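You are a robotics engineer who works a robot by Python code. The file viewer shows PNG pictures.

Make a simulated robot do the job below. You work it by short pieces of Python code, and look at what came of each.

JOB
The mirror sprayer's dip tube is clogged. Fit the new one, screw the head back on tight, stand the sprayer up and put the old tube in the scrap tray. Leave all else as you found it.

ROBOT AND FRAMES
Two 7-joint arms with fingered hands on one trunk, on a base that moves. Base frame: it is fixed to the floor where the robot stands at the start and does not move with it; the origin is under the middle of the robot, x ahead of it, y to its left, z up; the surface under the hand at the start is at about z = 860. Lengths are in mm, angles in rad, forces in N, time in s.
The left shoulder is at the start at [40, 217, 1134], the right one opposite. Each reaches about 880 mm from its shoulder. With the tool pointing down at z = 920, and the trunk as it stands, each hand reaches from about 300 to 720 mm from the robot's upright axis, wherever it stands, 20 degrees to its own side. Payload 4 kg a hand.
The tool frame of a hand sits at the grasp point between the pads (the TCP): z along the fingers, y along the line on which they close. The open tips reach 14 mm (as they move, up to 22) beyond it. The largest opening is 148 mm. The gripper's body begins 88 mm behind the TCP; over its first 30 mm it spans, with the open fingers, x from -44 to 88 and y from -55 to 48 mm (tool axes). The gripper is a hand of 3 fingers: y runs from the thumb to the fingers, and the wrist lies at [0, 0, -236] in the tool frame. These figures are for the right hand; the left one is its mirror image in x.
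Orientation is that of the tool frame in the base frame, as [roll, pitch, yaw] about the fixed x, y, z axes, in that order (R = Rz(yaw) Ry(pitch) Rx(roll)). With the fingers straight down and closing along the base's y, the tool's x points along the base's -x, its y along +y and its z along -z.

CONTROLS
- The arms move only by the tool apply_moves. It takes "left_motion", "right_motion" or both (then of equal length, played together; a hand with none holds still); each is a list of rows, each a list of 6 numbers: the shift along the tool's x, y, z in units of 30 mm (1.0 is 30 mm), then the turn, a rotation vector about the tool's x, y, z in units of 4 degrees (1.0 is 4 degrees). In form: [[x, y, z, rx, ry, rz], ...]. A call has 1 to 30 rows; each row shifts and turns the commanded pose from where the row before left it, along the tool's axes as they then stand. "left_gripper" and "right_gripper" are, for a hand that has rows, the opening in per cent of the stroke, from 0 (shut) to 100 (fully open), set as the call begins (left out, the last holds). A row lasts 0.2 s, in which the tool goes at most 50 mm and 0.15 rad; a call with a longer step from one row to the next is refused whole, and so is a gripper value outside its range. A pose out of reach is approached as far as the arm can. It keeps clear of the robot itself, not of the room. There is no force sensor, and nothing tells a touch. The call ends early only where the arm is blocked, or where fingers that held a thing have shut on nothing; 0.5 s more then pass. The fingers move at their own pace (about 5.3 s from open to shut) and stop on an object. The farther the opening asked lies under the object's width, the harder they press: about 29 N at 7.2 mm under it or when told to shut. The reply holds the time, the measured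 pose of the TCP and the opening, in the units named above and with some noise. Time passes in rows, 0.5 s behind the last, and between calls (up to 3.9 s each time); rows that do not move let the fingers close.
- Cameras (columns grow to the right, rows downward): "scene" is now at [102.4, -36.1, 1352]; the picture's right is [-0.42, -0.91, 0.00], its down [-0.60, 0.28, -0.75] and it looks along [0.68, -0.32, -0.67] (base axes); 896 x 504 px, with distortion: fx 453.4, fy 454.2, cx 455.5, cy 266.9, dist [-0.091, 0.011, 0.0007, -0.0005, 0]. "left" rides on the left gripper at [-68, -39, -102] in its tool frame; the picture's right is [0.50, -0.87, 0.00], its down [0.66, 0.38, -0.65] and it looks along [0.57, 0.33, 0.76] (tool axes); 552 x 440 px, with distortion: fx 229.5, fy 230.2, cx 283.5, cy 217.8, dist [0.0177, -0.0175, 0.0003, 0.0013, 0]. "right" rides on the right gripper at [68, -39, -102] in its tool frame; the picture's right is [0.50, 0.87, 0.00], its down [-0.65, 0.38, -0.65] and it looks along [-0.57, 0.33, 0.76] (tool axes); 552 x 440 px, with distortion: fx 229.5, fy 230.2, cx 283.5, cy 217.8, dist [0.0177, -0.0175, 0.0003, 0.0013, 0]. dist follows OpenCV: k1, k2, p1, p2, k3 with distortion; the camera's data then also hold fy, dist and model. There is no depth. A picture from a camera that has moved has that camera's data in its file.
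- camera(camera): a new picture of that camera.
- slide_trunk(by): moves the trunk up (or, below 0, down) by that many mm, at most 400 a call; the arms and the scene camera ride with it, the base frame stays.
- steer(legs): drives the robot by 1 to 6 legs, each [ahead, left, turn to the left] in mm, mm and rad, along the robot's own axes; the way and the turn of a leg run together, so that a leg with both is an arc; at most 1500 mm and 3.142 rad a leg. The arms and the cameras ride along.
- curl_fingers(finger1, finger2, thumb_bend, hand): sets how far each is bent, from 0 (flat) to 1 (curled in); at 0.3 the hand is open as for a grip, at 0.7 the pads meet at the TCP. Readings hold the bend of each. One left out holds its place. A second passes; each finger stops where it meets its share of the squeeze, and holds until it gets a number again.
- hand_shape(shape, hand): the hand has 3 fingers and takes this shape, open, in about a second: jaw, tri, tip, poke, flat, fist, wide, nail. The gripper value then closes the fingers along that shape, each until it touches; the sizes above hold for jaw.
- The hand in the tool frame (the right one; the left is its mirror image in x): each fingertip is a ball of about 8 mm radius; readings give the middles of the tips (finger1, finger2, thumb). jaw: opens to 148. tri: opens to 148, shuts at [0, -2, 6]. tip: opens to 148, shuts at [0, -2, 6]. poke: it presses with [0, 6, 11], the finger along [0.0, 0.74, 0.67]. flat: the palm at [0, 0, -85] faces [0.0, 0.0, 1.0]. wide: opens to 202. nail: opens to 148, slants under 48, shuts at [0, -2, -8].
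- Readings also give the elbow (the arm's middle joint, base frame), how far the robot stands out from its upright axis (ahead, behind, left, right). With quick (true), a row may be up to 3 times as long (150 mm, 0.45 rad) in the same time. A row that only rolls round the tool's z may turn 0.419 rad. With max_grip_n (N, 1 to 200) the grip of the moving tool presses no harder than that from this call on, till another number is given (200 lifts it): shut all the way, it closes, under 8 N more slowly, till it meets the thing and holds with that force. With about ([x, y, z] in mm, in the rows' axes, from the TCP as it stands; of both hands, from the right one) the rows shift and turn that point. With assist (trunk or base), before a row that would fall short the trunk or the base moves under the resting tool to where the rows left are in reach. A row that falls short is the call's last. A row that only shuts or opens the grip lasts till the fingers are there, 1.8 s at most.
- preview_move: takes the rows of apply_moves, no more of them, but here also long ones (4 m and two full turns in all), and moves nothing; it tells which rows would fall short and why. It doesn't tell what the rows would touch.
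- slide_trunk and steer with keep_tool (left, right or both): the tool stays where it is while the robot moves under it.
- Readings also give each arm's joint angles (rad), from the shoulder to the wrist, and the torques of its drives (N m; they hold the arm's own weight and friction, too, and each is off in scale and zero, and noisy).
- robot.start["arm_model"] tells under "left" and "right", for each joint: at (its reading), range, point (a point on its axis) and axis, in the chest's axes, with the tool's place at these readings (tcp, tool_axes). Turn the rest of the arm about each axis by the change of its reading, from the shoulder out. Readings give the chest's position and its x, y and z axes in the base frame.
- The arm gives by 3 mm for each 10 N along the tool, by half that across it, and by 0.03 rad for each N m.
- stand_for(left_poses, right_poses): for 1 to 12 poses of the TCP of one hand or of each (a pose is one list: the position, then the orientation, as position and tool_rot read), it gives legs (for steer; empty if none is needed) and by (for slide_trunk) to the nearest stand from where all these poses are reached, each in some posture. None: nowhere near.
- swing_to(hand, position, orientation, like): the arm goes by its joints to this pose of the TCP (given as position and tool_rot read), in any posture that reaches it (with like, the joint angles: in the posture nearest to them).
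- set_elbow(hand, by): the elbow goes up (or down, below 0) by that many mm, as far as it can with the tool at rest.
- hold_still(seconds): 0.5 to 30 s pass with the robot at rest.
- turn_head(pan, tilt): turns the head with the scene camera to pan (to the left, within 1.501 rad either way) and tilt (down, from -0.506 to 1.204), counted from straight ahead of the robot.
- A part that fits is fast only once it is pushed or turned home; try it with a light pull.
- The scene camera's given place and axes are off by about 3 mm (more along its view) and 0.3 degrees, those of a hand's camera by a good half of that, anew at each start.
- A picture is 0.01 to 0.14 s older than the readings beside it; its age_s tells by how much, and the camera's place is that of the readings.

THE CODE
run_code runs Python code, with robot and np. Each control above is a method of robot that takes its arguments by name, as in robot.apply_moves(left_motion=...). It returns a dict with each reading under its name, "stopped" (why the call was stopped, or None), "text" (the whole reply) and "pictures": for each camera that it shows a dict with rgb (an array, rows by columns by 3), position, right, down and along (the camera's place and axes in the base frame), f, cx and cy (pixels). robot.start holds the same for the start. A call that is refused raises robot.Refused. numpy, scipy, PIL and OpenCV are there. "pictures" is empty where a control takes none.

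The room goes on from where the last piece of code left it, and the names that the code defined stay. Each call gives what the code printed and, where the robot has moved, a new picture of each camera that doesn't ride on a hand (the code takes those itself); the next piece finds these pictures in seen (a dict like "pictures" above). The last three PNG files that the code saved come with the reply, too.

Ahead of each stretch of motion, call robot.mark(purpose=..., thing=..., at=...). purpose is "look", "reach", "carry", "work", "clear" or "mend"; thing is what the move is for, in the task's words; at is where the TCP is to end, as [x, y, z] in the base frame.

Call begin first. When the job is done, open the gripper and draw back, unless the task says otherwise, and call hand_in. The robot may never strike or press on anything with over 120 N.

Request:
begin()

```text
The code runs in /workdir/runs/start0.
clock: 0.0
left_position: [450.2, 35.2, 1136.0]
left_tool_rot: [-3.141, -0.003, -3.142]
left_finger_gap: 147.8
left_shape: jaw
left_bend: [0.3, 0.3, 0.3]
left_fingertips: [[-70.6, 40.4, 6.3], [70.4, 41.8, 5.8], [0.1, -81.9, 6.1]]
left_joint angles: [2.154, 0.286, -1.644, 1.553, -1.712, 2.061, -0.99]
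left_joint torques: [16.82, 1.37, 5.45, -1.94, 0.03, 0.18, -0.09]
left_elbow: [340.5, 287.6, 1330.3]
right_position: [399.1, -446.3, 1082.3]
right_tool_rot: [-3.141, -0.001, -3.141]
right_finger_gap: 147.8
right_shape: jaw
right_bend: [0.3, 0.3, 0.3]
right_fingertips: [[71.4, 41.0, 5.6], [-70.0, 41.2, 6.5], [0.0, -81.6, 5.5]]
right_joint angles: [1.868, -0.188, 1.326, 1.761, 0.408, 2.257, -0.89]
right_joint torques: [17.42, -1.38, -6.26, -1.35, 0.02, 0.13, -0.09]
right_elbow: [388.5, -177.2, 1247.3]
trunk travel left (down, up): [-305.0, 201.0]
robot x, y, heading: [3.1, -1.8, 0.0]
stands out: [546.0, 276.0, 353.0, 538.0]
chest position: [5.5, 0.6, 1133.5]
chest axes: [[1.0, 0.0, -0.0047], [0.0, 1.0, 0.0006], [0.0047, -0.0006, 1.0]]
head pan, tilt: [-0.435, 0.724]
at 0 s; pictures: scene
```

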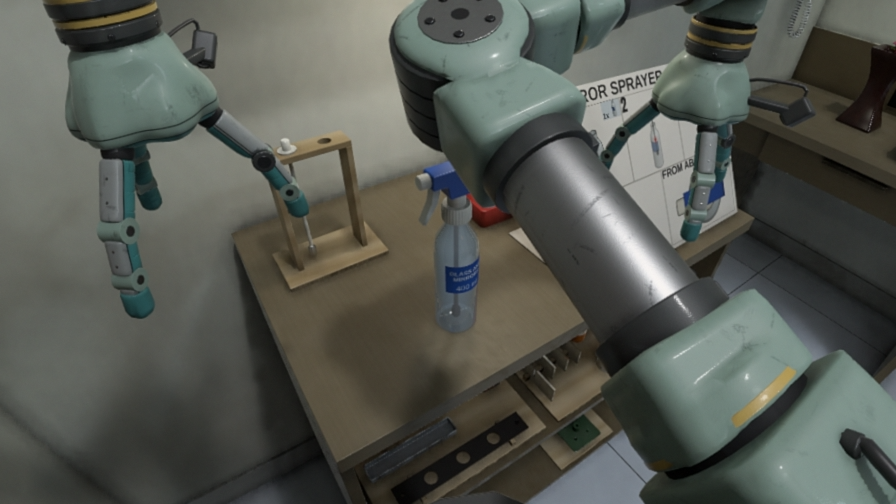

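```python
from PIL import Image
import cv2, json
print(robot.start.keys())
print(robot.start["arm_model"])
def save(p,name,scale=1):
    im=Image.fromarray(p['rgb'])
    if scale!=1: im=im.resize((int(im.width*scale),int(im.height*scale)),Image.LANCZOS)
    im.save(name)
P0={}
for c in ['scene','left','right']:
    r=robot.camera(camera=c)
    p=r['pictures'][c]; P0[c]=p
    print(c,{k:v for k,v in p.items() if k!='rgb'})
    save(p,c+'.png',2)
```

```text
dict_keys(['stopped', 'text', 'clock', 'left_position', 'left_tool_rot', 'left_finger_gap', 'left_shape', 'left_bend', 'left_fingertips', 'left_joint angles', 'left_joint torques', 'left_elbow', 'right_position', 'right_tool_rot', 'right_finger_gap', 'right_shape', 'right_bend', 'right_fingertips', 'right_joint angles', 'right_joint torques', 'right_elbow', 'trunk travel left (down, up)', 'robot x, y, heading', 'stands out', 'chest position', 'chest axes', 'head pan, tilt', 'pictures', 'arm_model'])
{'left': {'at': [2.15321, 0.28623, -1.6434, 1.55264, -1.71199, 2.06071, -0.98978], 'range': [[-1.15192, 2.96706], [-0.40143, 2.56563], [-2.56563, 2.56563], [0.03491, 2.51327], [-2.86234, 2.86234], [-2.86234, 2.86234], [-3.00197, 3.00197]], 'point': [[34.7, 147.1, 0.9], [34.7, 217.2, 0.9], [122.2, 248.2, 59.1], [334.7, 291.7, 197.8], [384.2, 216.1, 223.1], [438.8, 36.4, 243.1], [439.3, 36.3, 188.1]], 'axis': [[0.0, -1.0, 0.0006], [-0.5539, 0.0005, 0.8326], [-0.7987, -0.2826, -0.5312], [0.5354, 0.0691, -0.8418], [-0.289, 0.9515, -0.1057], [0.4706, 0.7245, 0.5036], [-0.0083, 0.0007, 1.0]], 'slides': [False, False, False, False, False, False, False], 'tcp': [440.8, 36.2, 7.4], 'tool_axes': [[-1.0, -0.0008, -0.0083], [-0.0008, 1.0, -0.0007], [0.0083, -0.0007, -1.0]]}, 'right': {'at': [1.8682, -0.1885, 1.3268, 1.76051, 0.40911,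 2.25741, -0.89029], 'range': [[-1.15192, 2.96706], [-0.40143, 2.56563], [-2.56563, 2.56563], [0.03491, 2.51327], [-2.86234, 2.86234], [-2.86234, 2.86234], [-3.00197, 3.00197]], 'point': [[34.7, -145.8, 1.1], [34.7, -215.9, 1.1], [137.5, -195.4, 33.1], [380.3, -176.1, 116.4], [401.7, -262.3, 146.6], [387.1, -445.8, 189.2], [387.6, -445.8, 134.2]], 'axis': [[0.0, -1.0, 0.0006], [0.2975, -0.0005, -0.9547], [0.9378, 0.1875, 0.2922], [0.3319, -0.2379, -0.9128], [-0.0771, -0.9713, 0.2251], [0.549, -0.6733, -0.4952], [0.0083, -0.0006, -1.0]], 'slides': [False, False, False, False, False, False, False], 'tcp': [389.1, -445.9, -46.5], 'tool_axes': [[-1.0, -0.0001, -0.0083], [-0.0001, 1.0, -0.0006], [0.0083, -0.0006, -1.0]]}}
scene {'position': array([ 102.4,  -36.1, 1352. ]), 'right': array([-0.421 , -0.9071,  0.0015]), 'down': array([-0.6045,  0.2794, -0.746 ]), 'along': array([ 0.6763, -0.315 , -0.6659]), 'f': 453.4, 'cx': 455.5, 'cy': 266.9, 'fy': 454.2, 'dist': array([-0.091 ,  0.011 ,  0.0007, -0.0005,  0.    ]), 'model': 'radial', 'age_s': 0.106}
left {'position': array([ 519.6,   -4. , 1237. ]), 'right': array([-4.998e-01, -8.661e-01,  2.000e-04]), 'down': array([-0.6549,  0.3781,  0.6544]), 'along': array([-0.5669,  0.3269, -0.7562]), 'f': 229.5, 'cx': 283.5, 'cy': 217.8, 'fy': 230.2, 'dist': array([ 0.0177, -0.0175,  0.0003,  0.0013,  0.    ]), 'model': 'radial', 'age_s': 0.101}
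right {'position': array([ 330.9, -485.5, 1184.4]), 'right': array([-0.4993,  0.8665,  0.0014]), 'down': array([0.656 , 0.3769, 0.6538]), 'along': array([ 0.566 ,  0.3273, -0.7566]), 'f': 229.5, 'cx': 283.5, 'cy': 217.8, 'fy': 230.2, 'dist': array([ 0.0177, -0.0175,  0.0003,  0.0013,  0.    ]), 'model': 'radial', 'age_s': 0.122}
at 0 s; pictures: scene.png, left.png, right.png
```

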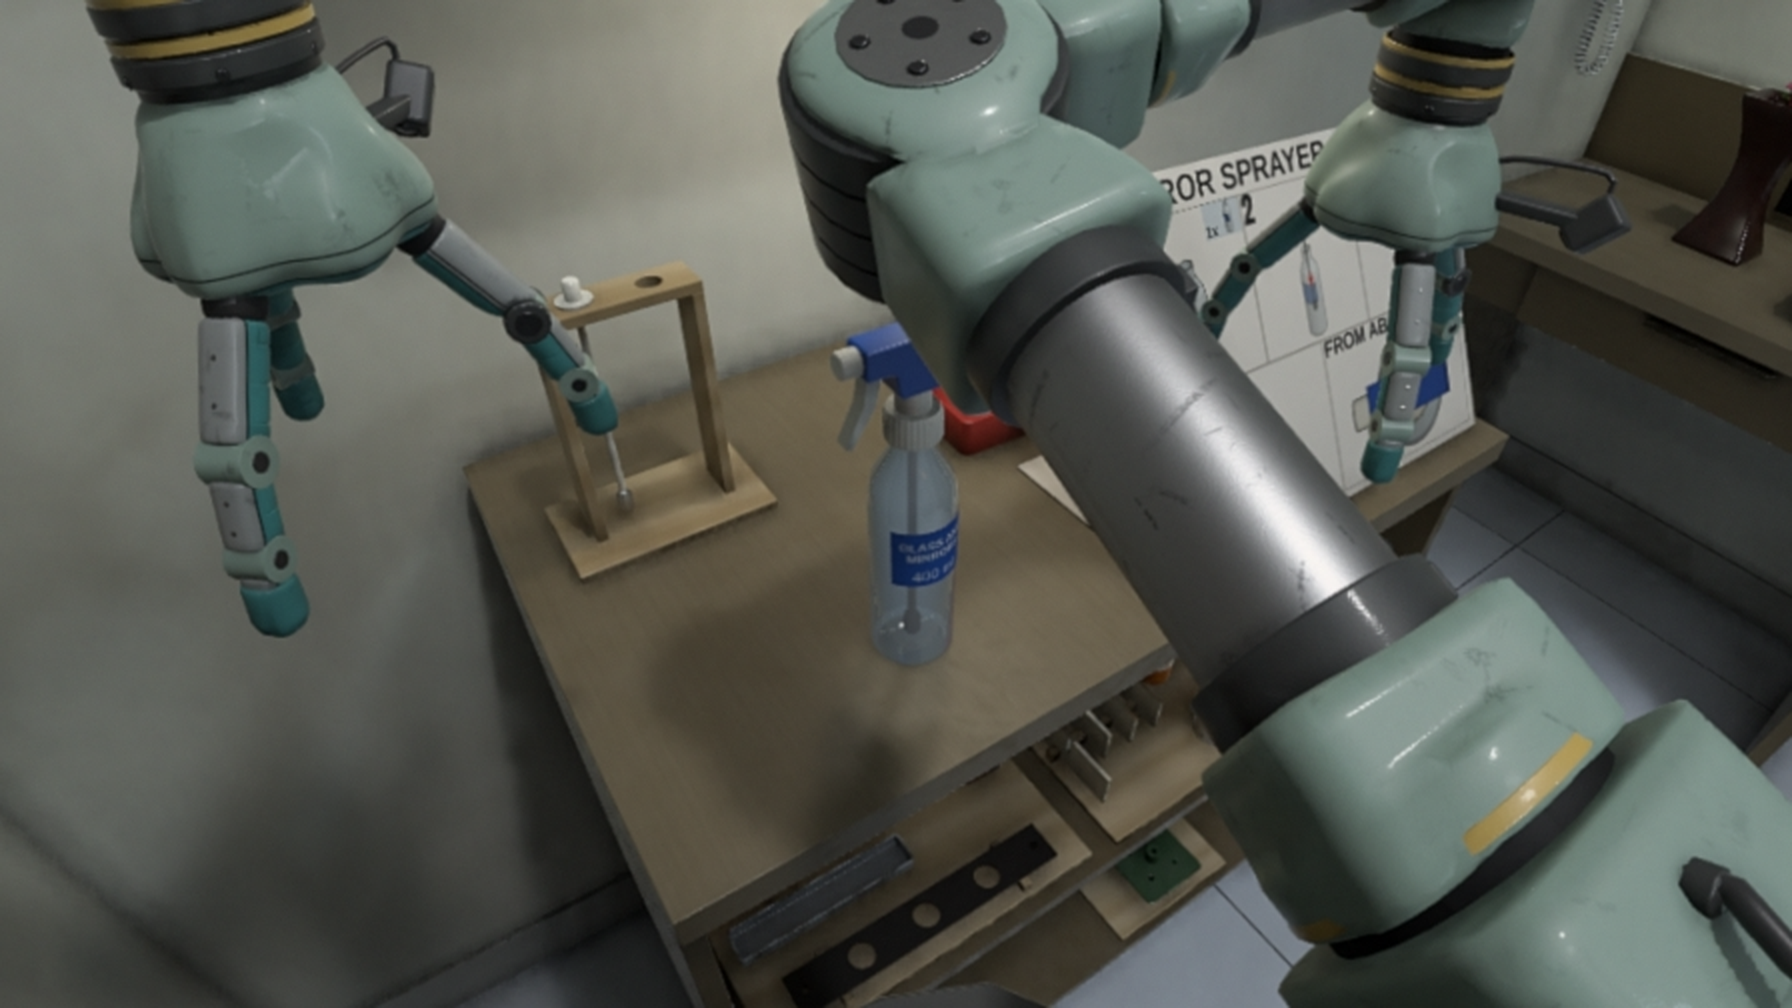

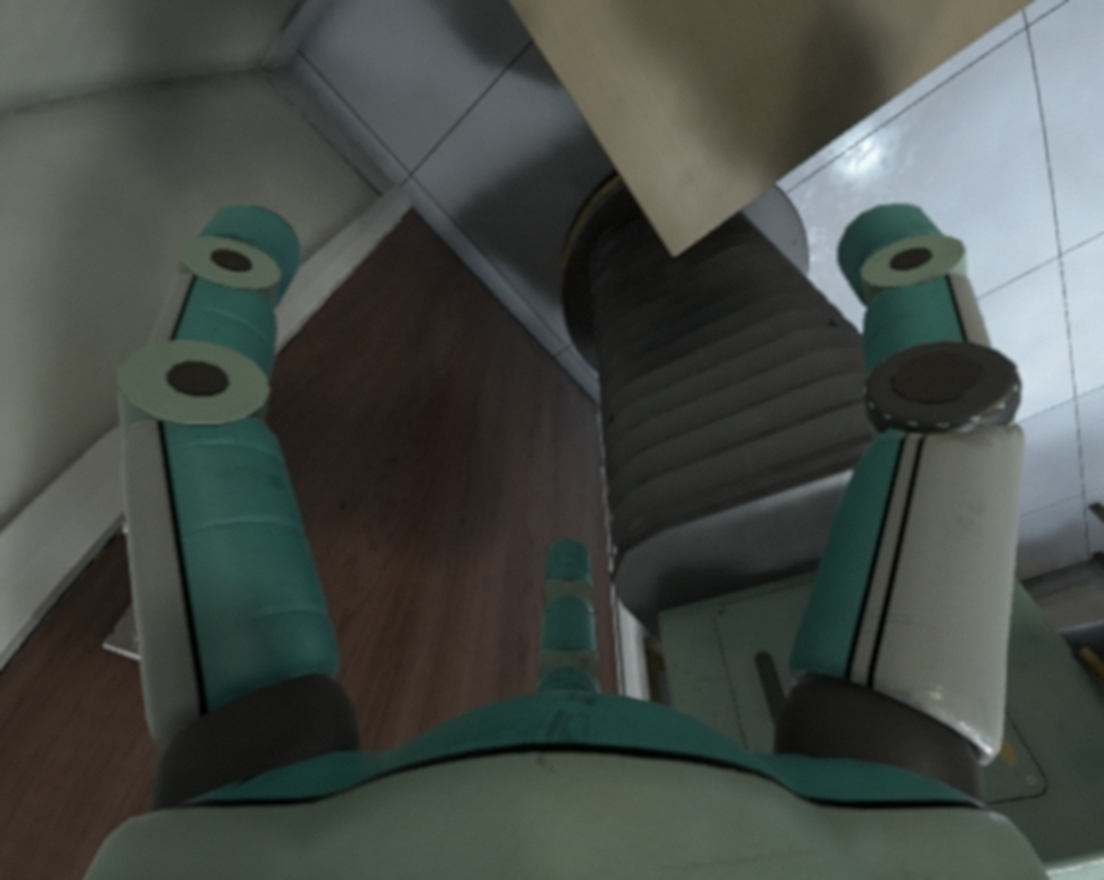

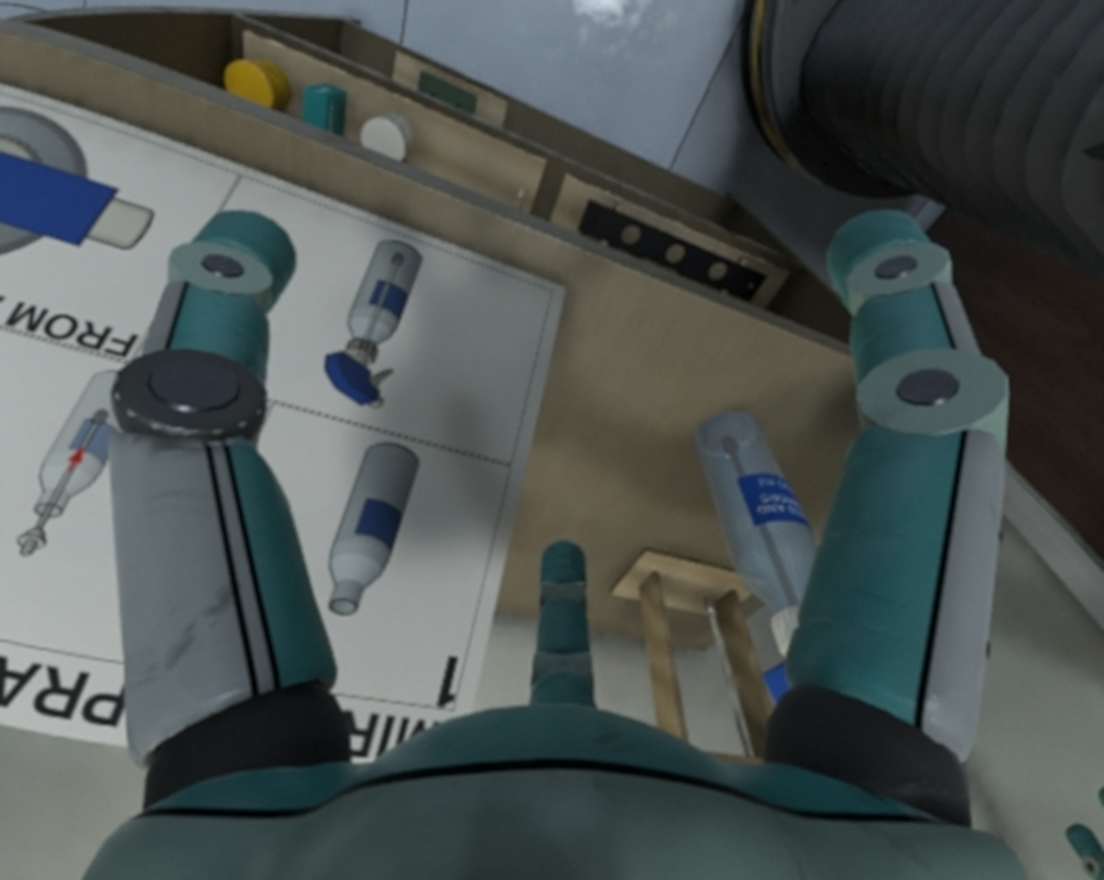

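```python
from scipy.spatial.transform import Rotation as Rot
def K_(p): return np.array([[p['f'],0,p['cx']],[0,p.get('fy',p['f']),p['cy']],[0,0,1.]])
def Rc(p): return np.array([p['right'],p['down'],p['along']],float)
def ray(p,u,v):
    x=cv2.undistortPointsIter(np.array([[[u,v]]],float),K_(p),np.array(p['dist'],float),None,None,(3,50,1e-9))[0,0]
    d=Rc(p).T@np.array([x[0],x[1],1]); return d/np.linalg.norm(d)
def onz(p,u,v,z):
    d=ray(p,u,v); o=np.array(p['position']); return o+d*(z-o[2])/d[2]
def proj(p,X):
    X=np.atleast_2d(np.array(X,float)); Xc=(X-p['position'])@Rc(p).T
    uv,_=cv2.projectPoints(Xc,np.zeros(3),np.zeros(3),K_(p),np.array(p['dist'],float)); return uv[:,0]
def tri(obs):
    A=np.zeros((3,3));b=np.zeros(3)
    for p,u,v in obs:
        d=ray(p,u,v);M=np.eye(3)-np.outer(d,d);A+=M;b+=M@p['position']
    X=np.linalg.solve(A,b)
    return X,[np.linalg.norm(np.cross(ray(p,u,v),X-p['position'])) for p,u,v in obs]
def avgpic(c,n=6):
    ps=[robot.camera(camera=c)['pictures'][c] for i in range(n)]
    p=dict(ps[-1]); p['rgb']=np.mean([q['rgb'].astype(float) for q in ps],0).round().astype(np.uint8)
    for k in ['position','right','down','along']: p[k]=np.mean([q[k] for q in ps],0)
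    return p
def crop(p,box,name,s=6,grid=20,pts=None,gain=1.0):
    x0,y0,x1,y1=box
    rgb=p['rgb'] if isinstance(p,dict) else p
    im=cv2.resize(rgb[y0:y1,x0:x1],None,fx=s,fy=s,interpolation=cv2.INTER_CUBIC)
    im=np.clip(im.astype(float)*gain,0,255).astype(np.uint8).copy()
    if grid:
        for x in range((x0//grid+1)*grid,x1,grid):
            X=int((x-x0+.5)*s); cv2.line(im,(X,0),(X,10),(255,255,0),1); cv2.putText(im,str(x),(X-12,24),0,0.45,(255,255,0),1)
            for y in range((y0//grid+1)*grid,y1,grid):
                cv2.circle(im,(X,int((y-y0+.5)*s)),1,(255,255,0),-1)
        for y in range((y0//grid+1)*grid,y1,grid):
            Y=int((y-y0+.5)*s); cv2.line(im,(0,Y),(10,Y),(255,255,0),1); cv2.putText(im,str(y),(12,Y+5),0,0.45,(255,255,0),1)
    if pts is not None:
        for u,v in pts: 
            if np.isfinite(u) and abs(u)<5000 and abs(v)<5000: cv2.circle(im,(int((u-x0+.5)*s),int((v-y0+.5)*s)),2,(255,0,0),-1)
    Image.fromarray(im).save(name)
S0=avgpic('scene');R0=avgpic('right')
crop(S0,(390,140,540,345),'a.png',6,gain=1.3)
crop(S0,(250,120,400,300),'b.png',6,gain=1.3)
Image.fromarray(np.clip(R0['rgb'][::-1,::-1]*1.5,0,255).astype(np.uint8)).resize((1656,1320),Image.LANCZOS).save('c.png')
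for n,uv in dict(bottle=(456,320),tableNL=(339,461),tableFL=(233,234),tableNR=(753,217),rackNL=(291,289),rackNR=(388,251),card=(510,233),tray=(484,227)).items(): print(n,onz(S0,*uv,860))
print(robot.camera(camera='scene')['text'])
```

```text
bottle [ 497.65298123 -221.16226096  860.        ]
tableNL [361.66756771 -13.66489015 860.        ]
tableFL [852.94136641  60.02651553 860.        ]
tableNR [ 490.98544176 -859.28886879  860.        ]
rackNL [662.99462567 -13.90427872 860.        ]
rackNR [ 686.94273867 -181.78836318  860.        ]
card [ 643.51816379 -395.20456286  860.        ]
tray [ 678.66361016 -361.27213398  860.        ]
taken
at 0 s; pictures: a.png, b.png, c.png
```

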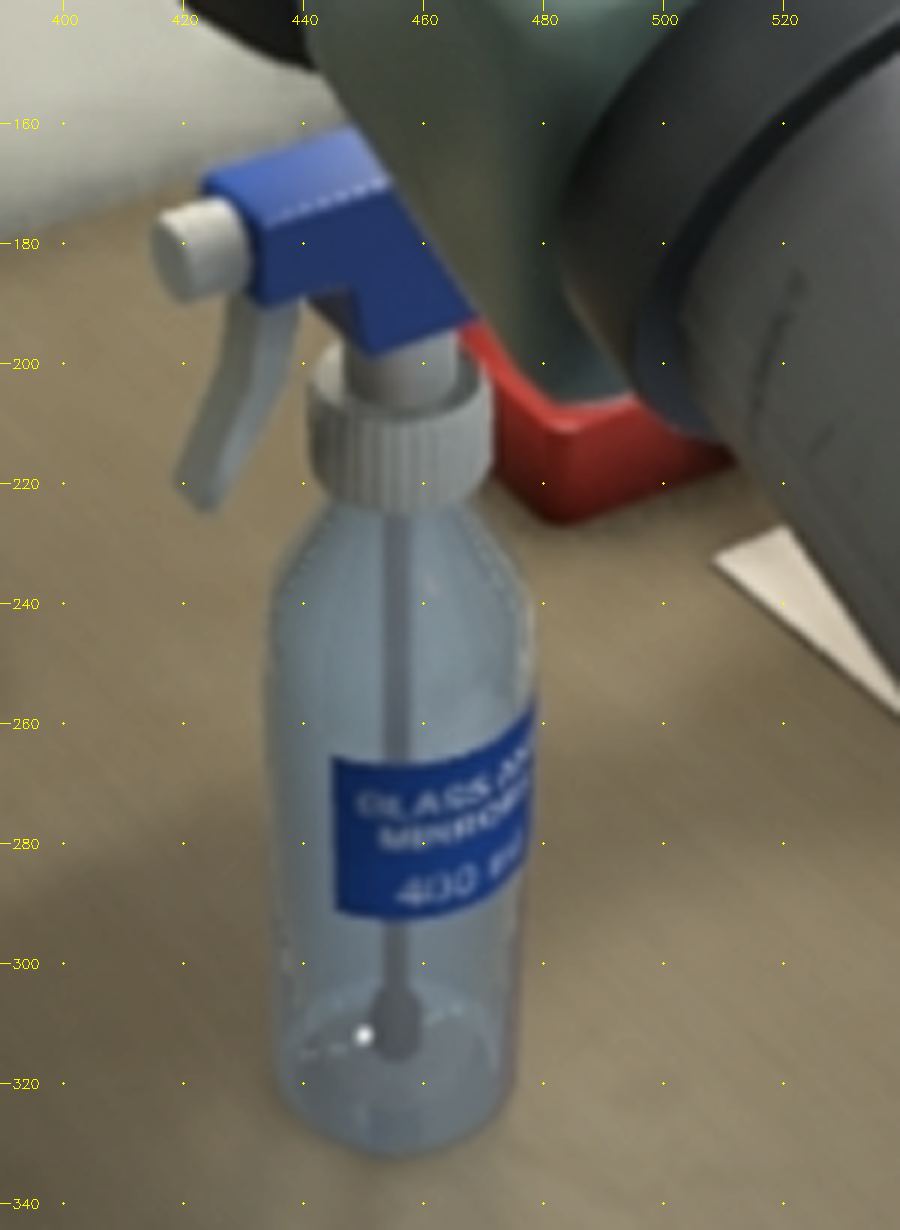

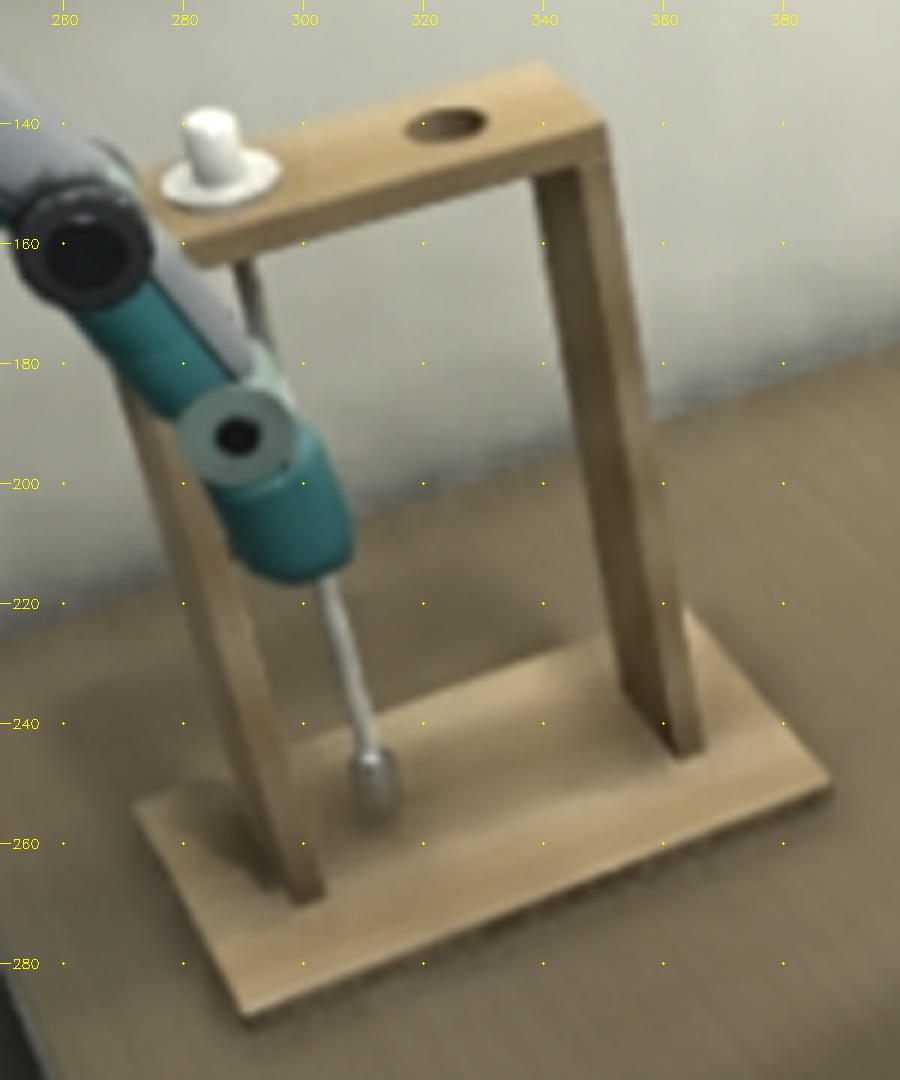

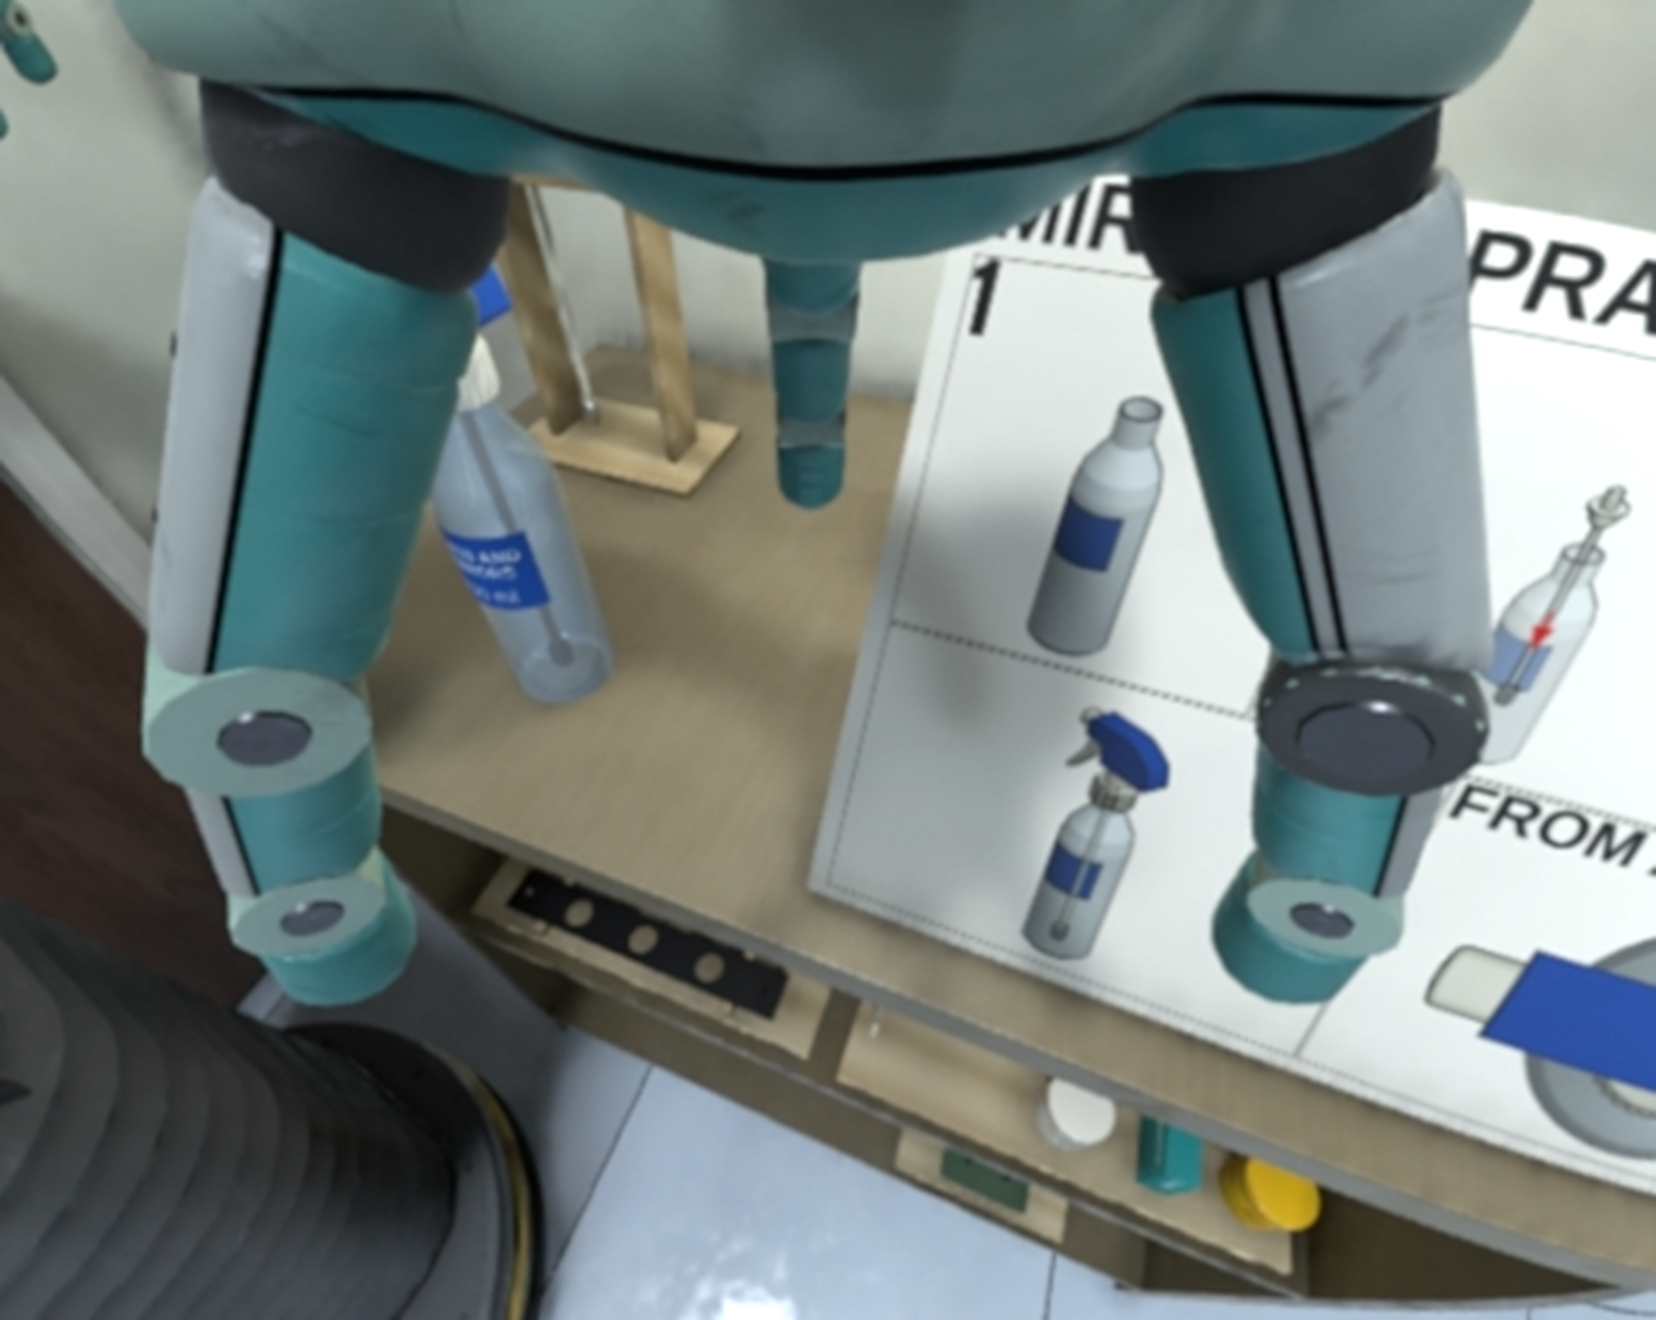

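```python
crop(S0,(560,50,770,260),'a.png',5,gain=1.3)
crop(R0,(290,190,420,390),'b.png',6,gain=1.8)
def rp(x,y): return (551-(x/3-0.5+0.0)-0.0, 439-(y/3-0.5))
print('rackNR',tri([(S0,387.7,249),(R0,*rp(690,490))]))
print('rackFR',tri([(S0,364,220.5),(R0,*rp(739,428))]))
print('tableFL',tri([(S0,232.5,234),(R0,*rp(598,346))]))
print('weight old',tri([(S0,455.5,310),(R0,*rp(561,650))]))
print('weight new',tri([(S0,312,250),(R0,*rp(591,412))]))
print('collar',tri([(S0,456,211),(R0,*rp(470,375))]))
print('card corner',onz(R0,*rp(808,886),862))
```

```text
rackNR (array([ 681.66420408, -180.67475739,  867.078479  ]), [np.float64(1.3443499173329465), np.float64(1.3443499173328284)])
rackFR (array([ 773.11281749, -166.41089302,  869.81760663]), [np.float64(1.6927548694102124), np.float64(1.6927548694102503)])
tableFL (array([850.5608554 ,  60.77864661, 858.48794491]), [np.float64(2.7941032798843417), np.float64(2.7941032798843723)])
weight old (array([ 498.51967912, -221.25944345,  879.01173237]), [np.float64(0.9510797111619266), np.float64(0.9510797111618791)])
weight new (array([708.74056388, -62.23923219, 885.98689916]), [np.float64(1.3108151745086245), np.float64(1.3108151745087235)])
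collar (array([ 504.64099368, -223.95863068, 1044.36474987]), [np.float64(0.02678600031183682), np.float64(0.026786000312032186)])
card corner [ 450.91815563 -418.12571615  862.        ]
at 0 s; pictures: a.png, b.png
```

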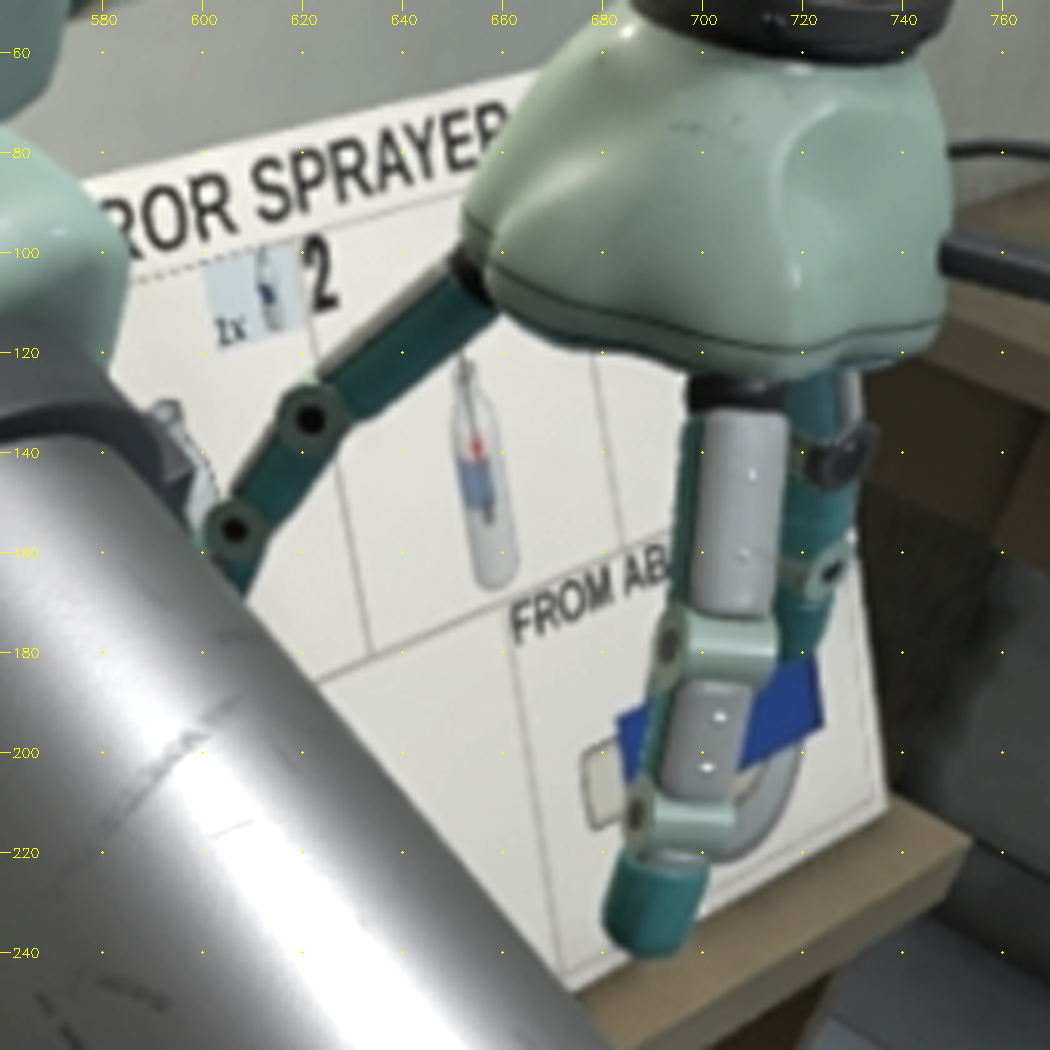

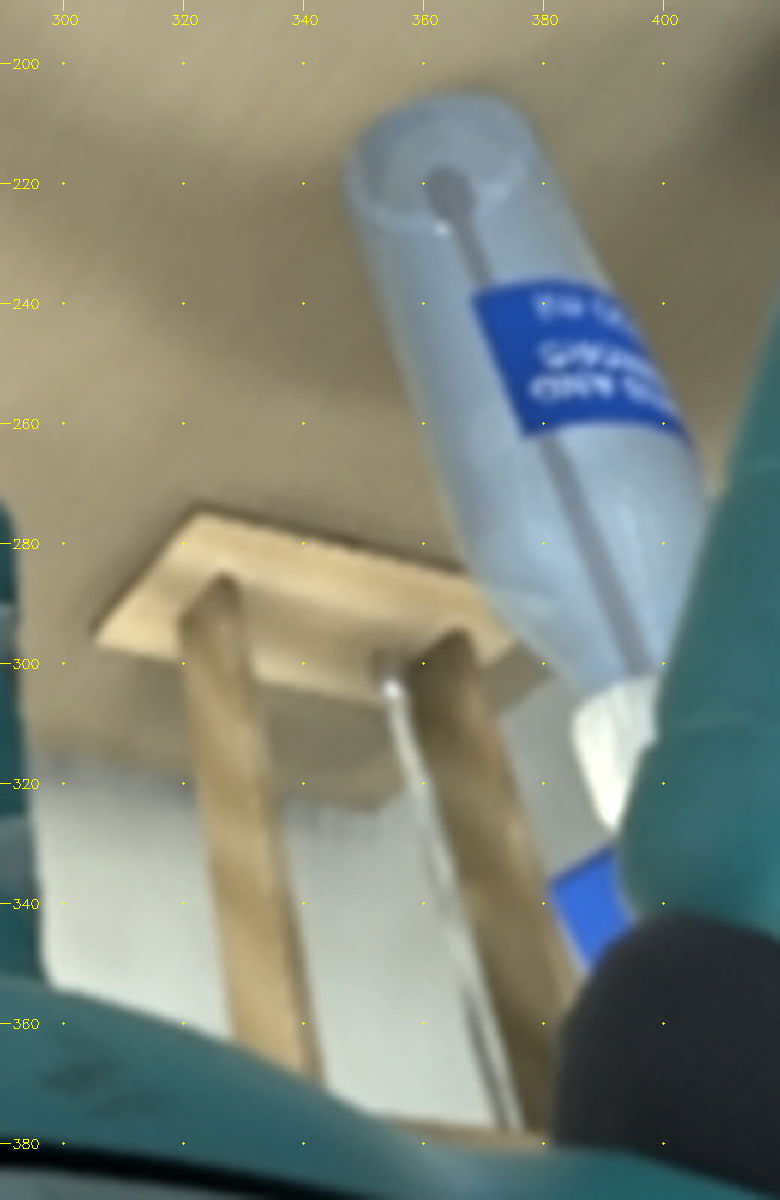

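```python
from scipy.optimize import least_squares
AM=robot.start['arm_model']
def fk_chest(h,q):
    m=AM[h]; R=np.eye(3); t=np.zeros(3); pts=[]
    for i in range(7):
        a=np.array(m['axis'][i]);a=a/np.linalg.norm(a); p=np.array(m['point'][i])
        pts.append(R@p+t)
        Ri=cv2.Rodrigues(a*(q[i]-m['at'][i]))[0]
        t=R@(p-Ri@p)+t; R=R@Ri
    return R@np.array(m['tcp'])+t, R@np.array(m['tool_axes']).T, np.array(pts)
def chest(r): return np.array(r['chest position'],float),np.array(r['chest axes'],float).T
def fk(h,q,ch):
    p,R,pts=fk_chest(h,q); return ch[1]@p+ch[0], ch[1]@R, pts@ch[1].T+ch[0]
def ik(h,p,R,ch,q0,w=0.5):
    rg=np.array(AM[h]['range']); q0=np.clip(q0,rg[:,0]+1e-3,rg[:,1]-1e-3)
    def f(q):
        pp,RR,_=fk(h,q,ch); return np.r_[pp-p,200*cv2.Rodrigues(R.T@RR)[0].ravel(),w*(q-q0)]
    s=least_squares(f,q0,bounds=(rg[:,0],rg[:,1]),max_nfev=60); return s.x,np.linalg.norm(s.fun[:6])
ch0=chest(robot.start)
np.set_printoptions(precision=3,suppress=True,linewidth=160)
for h in ['left','right']:
    print(fk(h,robot.start[h+'_joint angles'],ch0))
def circ(c,r,n=40): 
    a=np.linspace(0,2*np.pi,n,endpoint=False); return np.c_[c[0]+r*np.cos(a),c[1]+r*np.sin(a),np.full(n,c[2])]
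B=np.array([499.,-221.5])
M=np.vstack([circ([*B,860],29.5),circ([*B,995],28),circ([*B,1038],17.5),circ([*B,1058],17.5)])
crop(S0,(390,140,540,345),'a.png',6,gain=1.3,pts=proj(S0,M))
crop(R0,(290,190,420,390),'b.png',6,gain=1.8,pts=proj(R0,M))
for z in [1050,1060,1070]:
    print(z,onz(S0,286.3,149,z),onz(S0,323.7,140,z),onz(S0,350.5,140.3,z))
print(onz(S0,367,244,867),onz(S0,298,270.5,867))
```

```text
(array([ 446.225,   36.881, 1138.94 ]), array([[-1.   , -0.001,  0.004],
       [-0.001,  1.   ,  0.001],
       [-0.004,  0.001, -1.   ]]), array([[  40.204,  147.699, 1134.325],
       [  40.204,  217.799, 1134.367],
       [ 127.938,  248.74 , 1192.248],
       [ 340.999,  292.1  , 1330.134],
       [ 390.589,  216.456, 1355.125],
       [ 445.24 ,   36.719, 1374.65 ],
       [ 445.503,   36.703, 1319.647]]))
(array([ 393.795, -445.563, 1084.982]), array([[-1.   ,  0.001,  0.002],
       [ 0.001,  1.   , -0.001],
       [-0.002, -0.001, -1.   ]]), array([[  40.205, -145.201, 1134.349],
       [  40.205, -215.301, 1134.307],
       [ 143.172, -194.874, 1165.819],
       [ 386.381, -175.746, 1247.965],
       [ 407.821, -261.976, 1278.053],
       [ 393.206, -445.466, 1320.692],
       [ 393.377, -445.465, 1265.689]]))
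1050 [ 744.104  -64.434 1050.   ] [ 748.096 -120.228 1050.   ] [ 729.103 -156.232 1050.   ]
1060 [ 722.855  -63.496 1060.   ] [ 726.716 -117.443 1060.   ] [ 708.351 -152.254 1060.   ]
1070 [ 701.607  -62.557 1070.   ] [ 705.335 -114.657 1070.   ] [ 687.599 -148.276 1070.   ]
[ 711.61 -153.    867.  ] [693.419 -32.012 867.   ]
at 0 s; pictures: a.png, b.png
```

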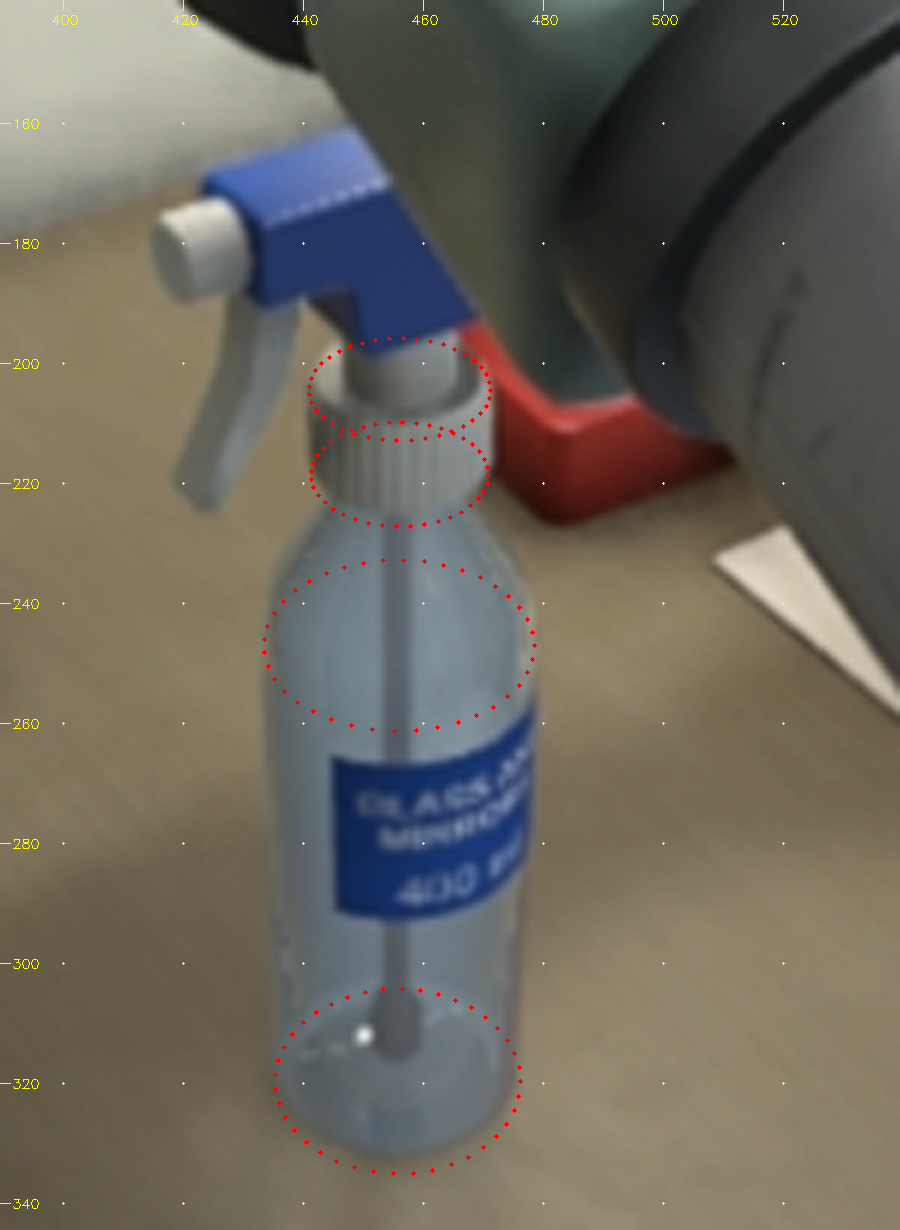

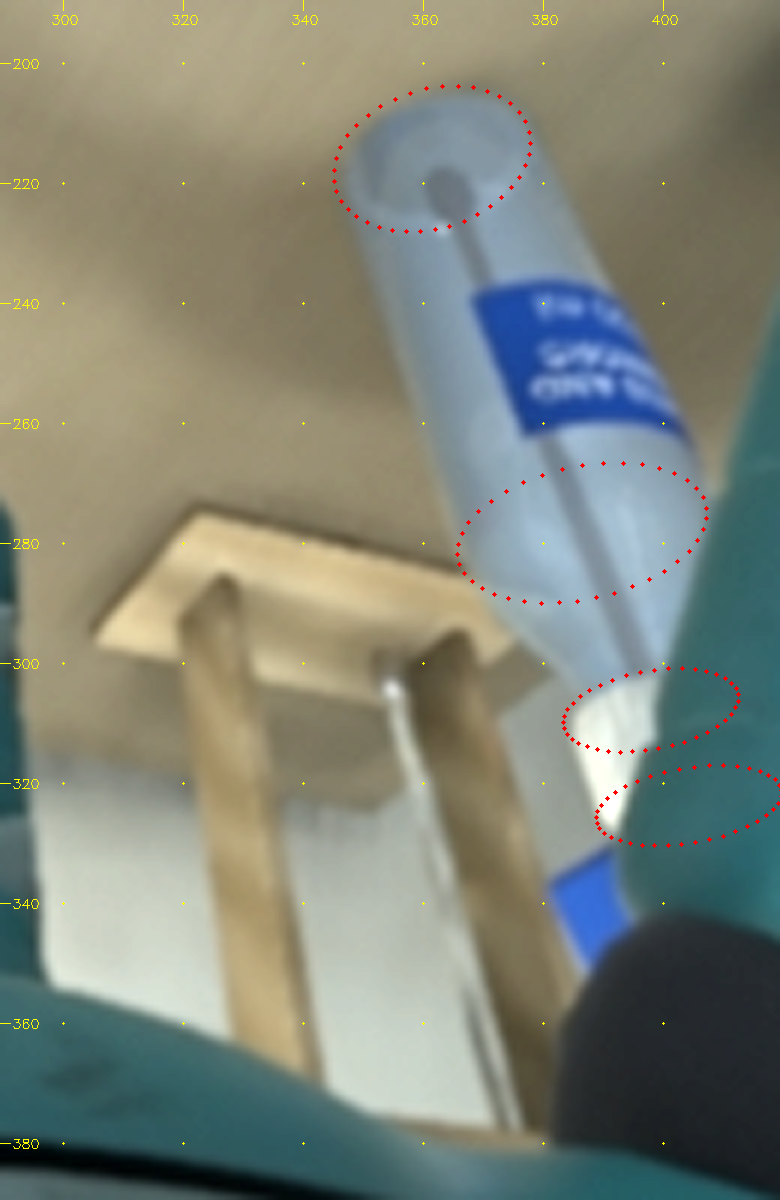

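```python
th=np.radians(8.7); U=np.array([np.cos(th),np.sin(th),0]); V=np.array([-np.sin(th),np.cos(th),0]); Z=np.array([0,0,1.])
def T(u,v,z): return u*U+v*V+z*Z
def uvz(X): return np.array([X@U,X@V,X[2]])
for z in [1068,1072]:
    a=onz(S0,451,199,z);b=onz(S0,469,193.5,z);print(a,b,np.degrees(np.arctan2(*(a-b)[1::-1])))
# card points
print('2-3 div',tri([(S0,674,244.5),(R0,*rp(1296,1054))]))
print('F',tri([(S0,662.5,171),(R0,*rp(1462,788))]))
print('arrow',tri([(S0,654.7,138.5),(R0,*rp(1542,633))]))
print('neck1',tri([(S0,592.5,131.3),(R0,*rp(1140,408))]))
for dz in [0,150,200]:
    p=dict(S0);p['position']=S0['position']+dz*Z
    print(dz,proj(p,[T(616,-460,890),T(616,-660,890),T(816,-460,890),T(816,-660,890)]).round())
```

```text
[ 497.583 -214.381 1068.   ] [ 499.35  -237.978 1068.   ] 94.2830685847219
[ 492.017 -211.87  1072.   ] [ 493.759 -235.134 1072.   ] 94.2830685847221
2-3 div (array([ 481.023, -623.316,  877.451]), [np.float64(0.83427872849802), np.float64(0.8342787284980046)])
F (array([ 542.682, -614.943,  986.696]), [np.float64(1.4856844522164592), np.float64(1.4856844522166417)])
arrow (array([ 574.958, -612.135, 1029.878]), [np.float64(1.5874569245852095), np.float64(1.5874569245850851)])
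neck1 (array([ 574.422, -475.224, 1066.897]), [np.float64(1.4321261564206502), np.float64(1.4321261564204764)])
0 [[485. 213.]
 [567. 181.]
 [427. 166.]
 [504. 142.]]
150 [[482. 276.]
 [556. 241.]
 [429. 225.]
 [499. 199.]]
200 [[481. 294.]
 [552. 259.]
 [430. 243.]
 [498. 215.]]
at 0 s; pictures: none, as the robot has not moved
```

```python
robot.mark(purpose='reach',thing='sprayer',at=[450,35,1286])
r=robot.slide_trunk(by=150); print(r['text'])
S1=avgpic('scene');R1=avgpic('right');L1=avgpic('left')
save(S1,'a.png',2)
Image.fromarray(np.clip(R1['rgb'][::-1,::-1]*1.3,0,255).astype(np.uint8)).resize((1656,1320),Image.LANCZOS).save('c.png')
```

```text
clock: 2.4
left_position: [453.0, 35.3, 1285.3]
left_tool_rot: [3.14, -0.005, -3.14]
left_finger_gap: 147.8
left_shape: jaw
left_bend: [0.3, 0.3, 0.3]
left_fingertips: [[-70.6, 40.4, 6.3], [70.4, 41.8, 5.8], [0.1, -81.9, 6.1]]
left_joint angles: [2.154, 0.286, -1.644, 1.553, -1.71, 2.061, -0.99]
left_joint torques: [17.61, 1.15, 5.44, -2.03, 0.07, 0.32, -0.09]
left_elbow: [339.3, 290.2, 1479.5]
right_position: [400.2, -447.3, 1231.8]
right_tool_rot: [3.14, -0.003, -3.141]
right_finger_gap: 147.8
right_shape: jaw
right_bend: [0.3, 0.3, 0.3]
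right_fingertips: [[71.4, 41.0, 5.6], [-70.0, 41.2, 6.5], [0.0, -81.6, 5.5]]
right_joint angles: [1.868, -0.188, 1.326, 1.759, 0.407, 2.258, -0.89]
right_joint torques: [17.76, -1.02, -6.44, -1.74, -0.09, 0.26, -0.04]
right_elbow: [383.7, -178.1, 1396.4]
trunk travel left (down, up): [-455.0, 51.0]
robot x, y, heading: [3.1, -1.8, 0.0]
stands out: [547.0, 276.0, 353.0, 538.0]
chest position: [6.3, -2.3, 1283.0]
chest axes: [[1.0, 0.0, -0.0049], [0.0, 1.0, 0.0006], [0.0049, -0.0006, 1.0]]
head pan, tilt: [-0.435, 0.724]
at 2 s; pictures: scene, a.png, c.png
```

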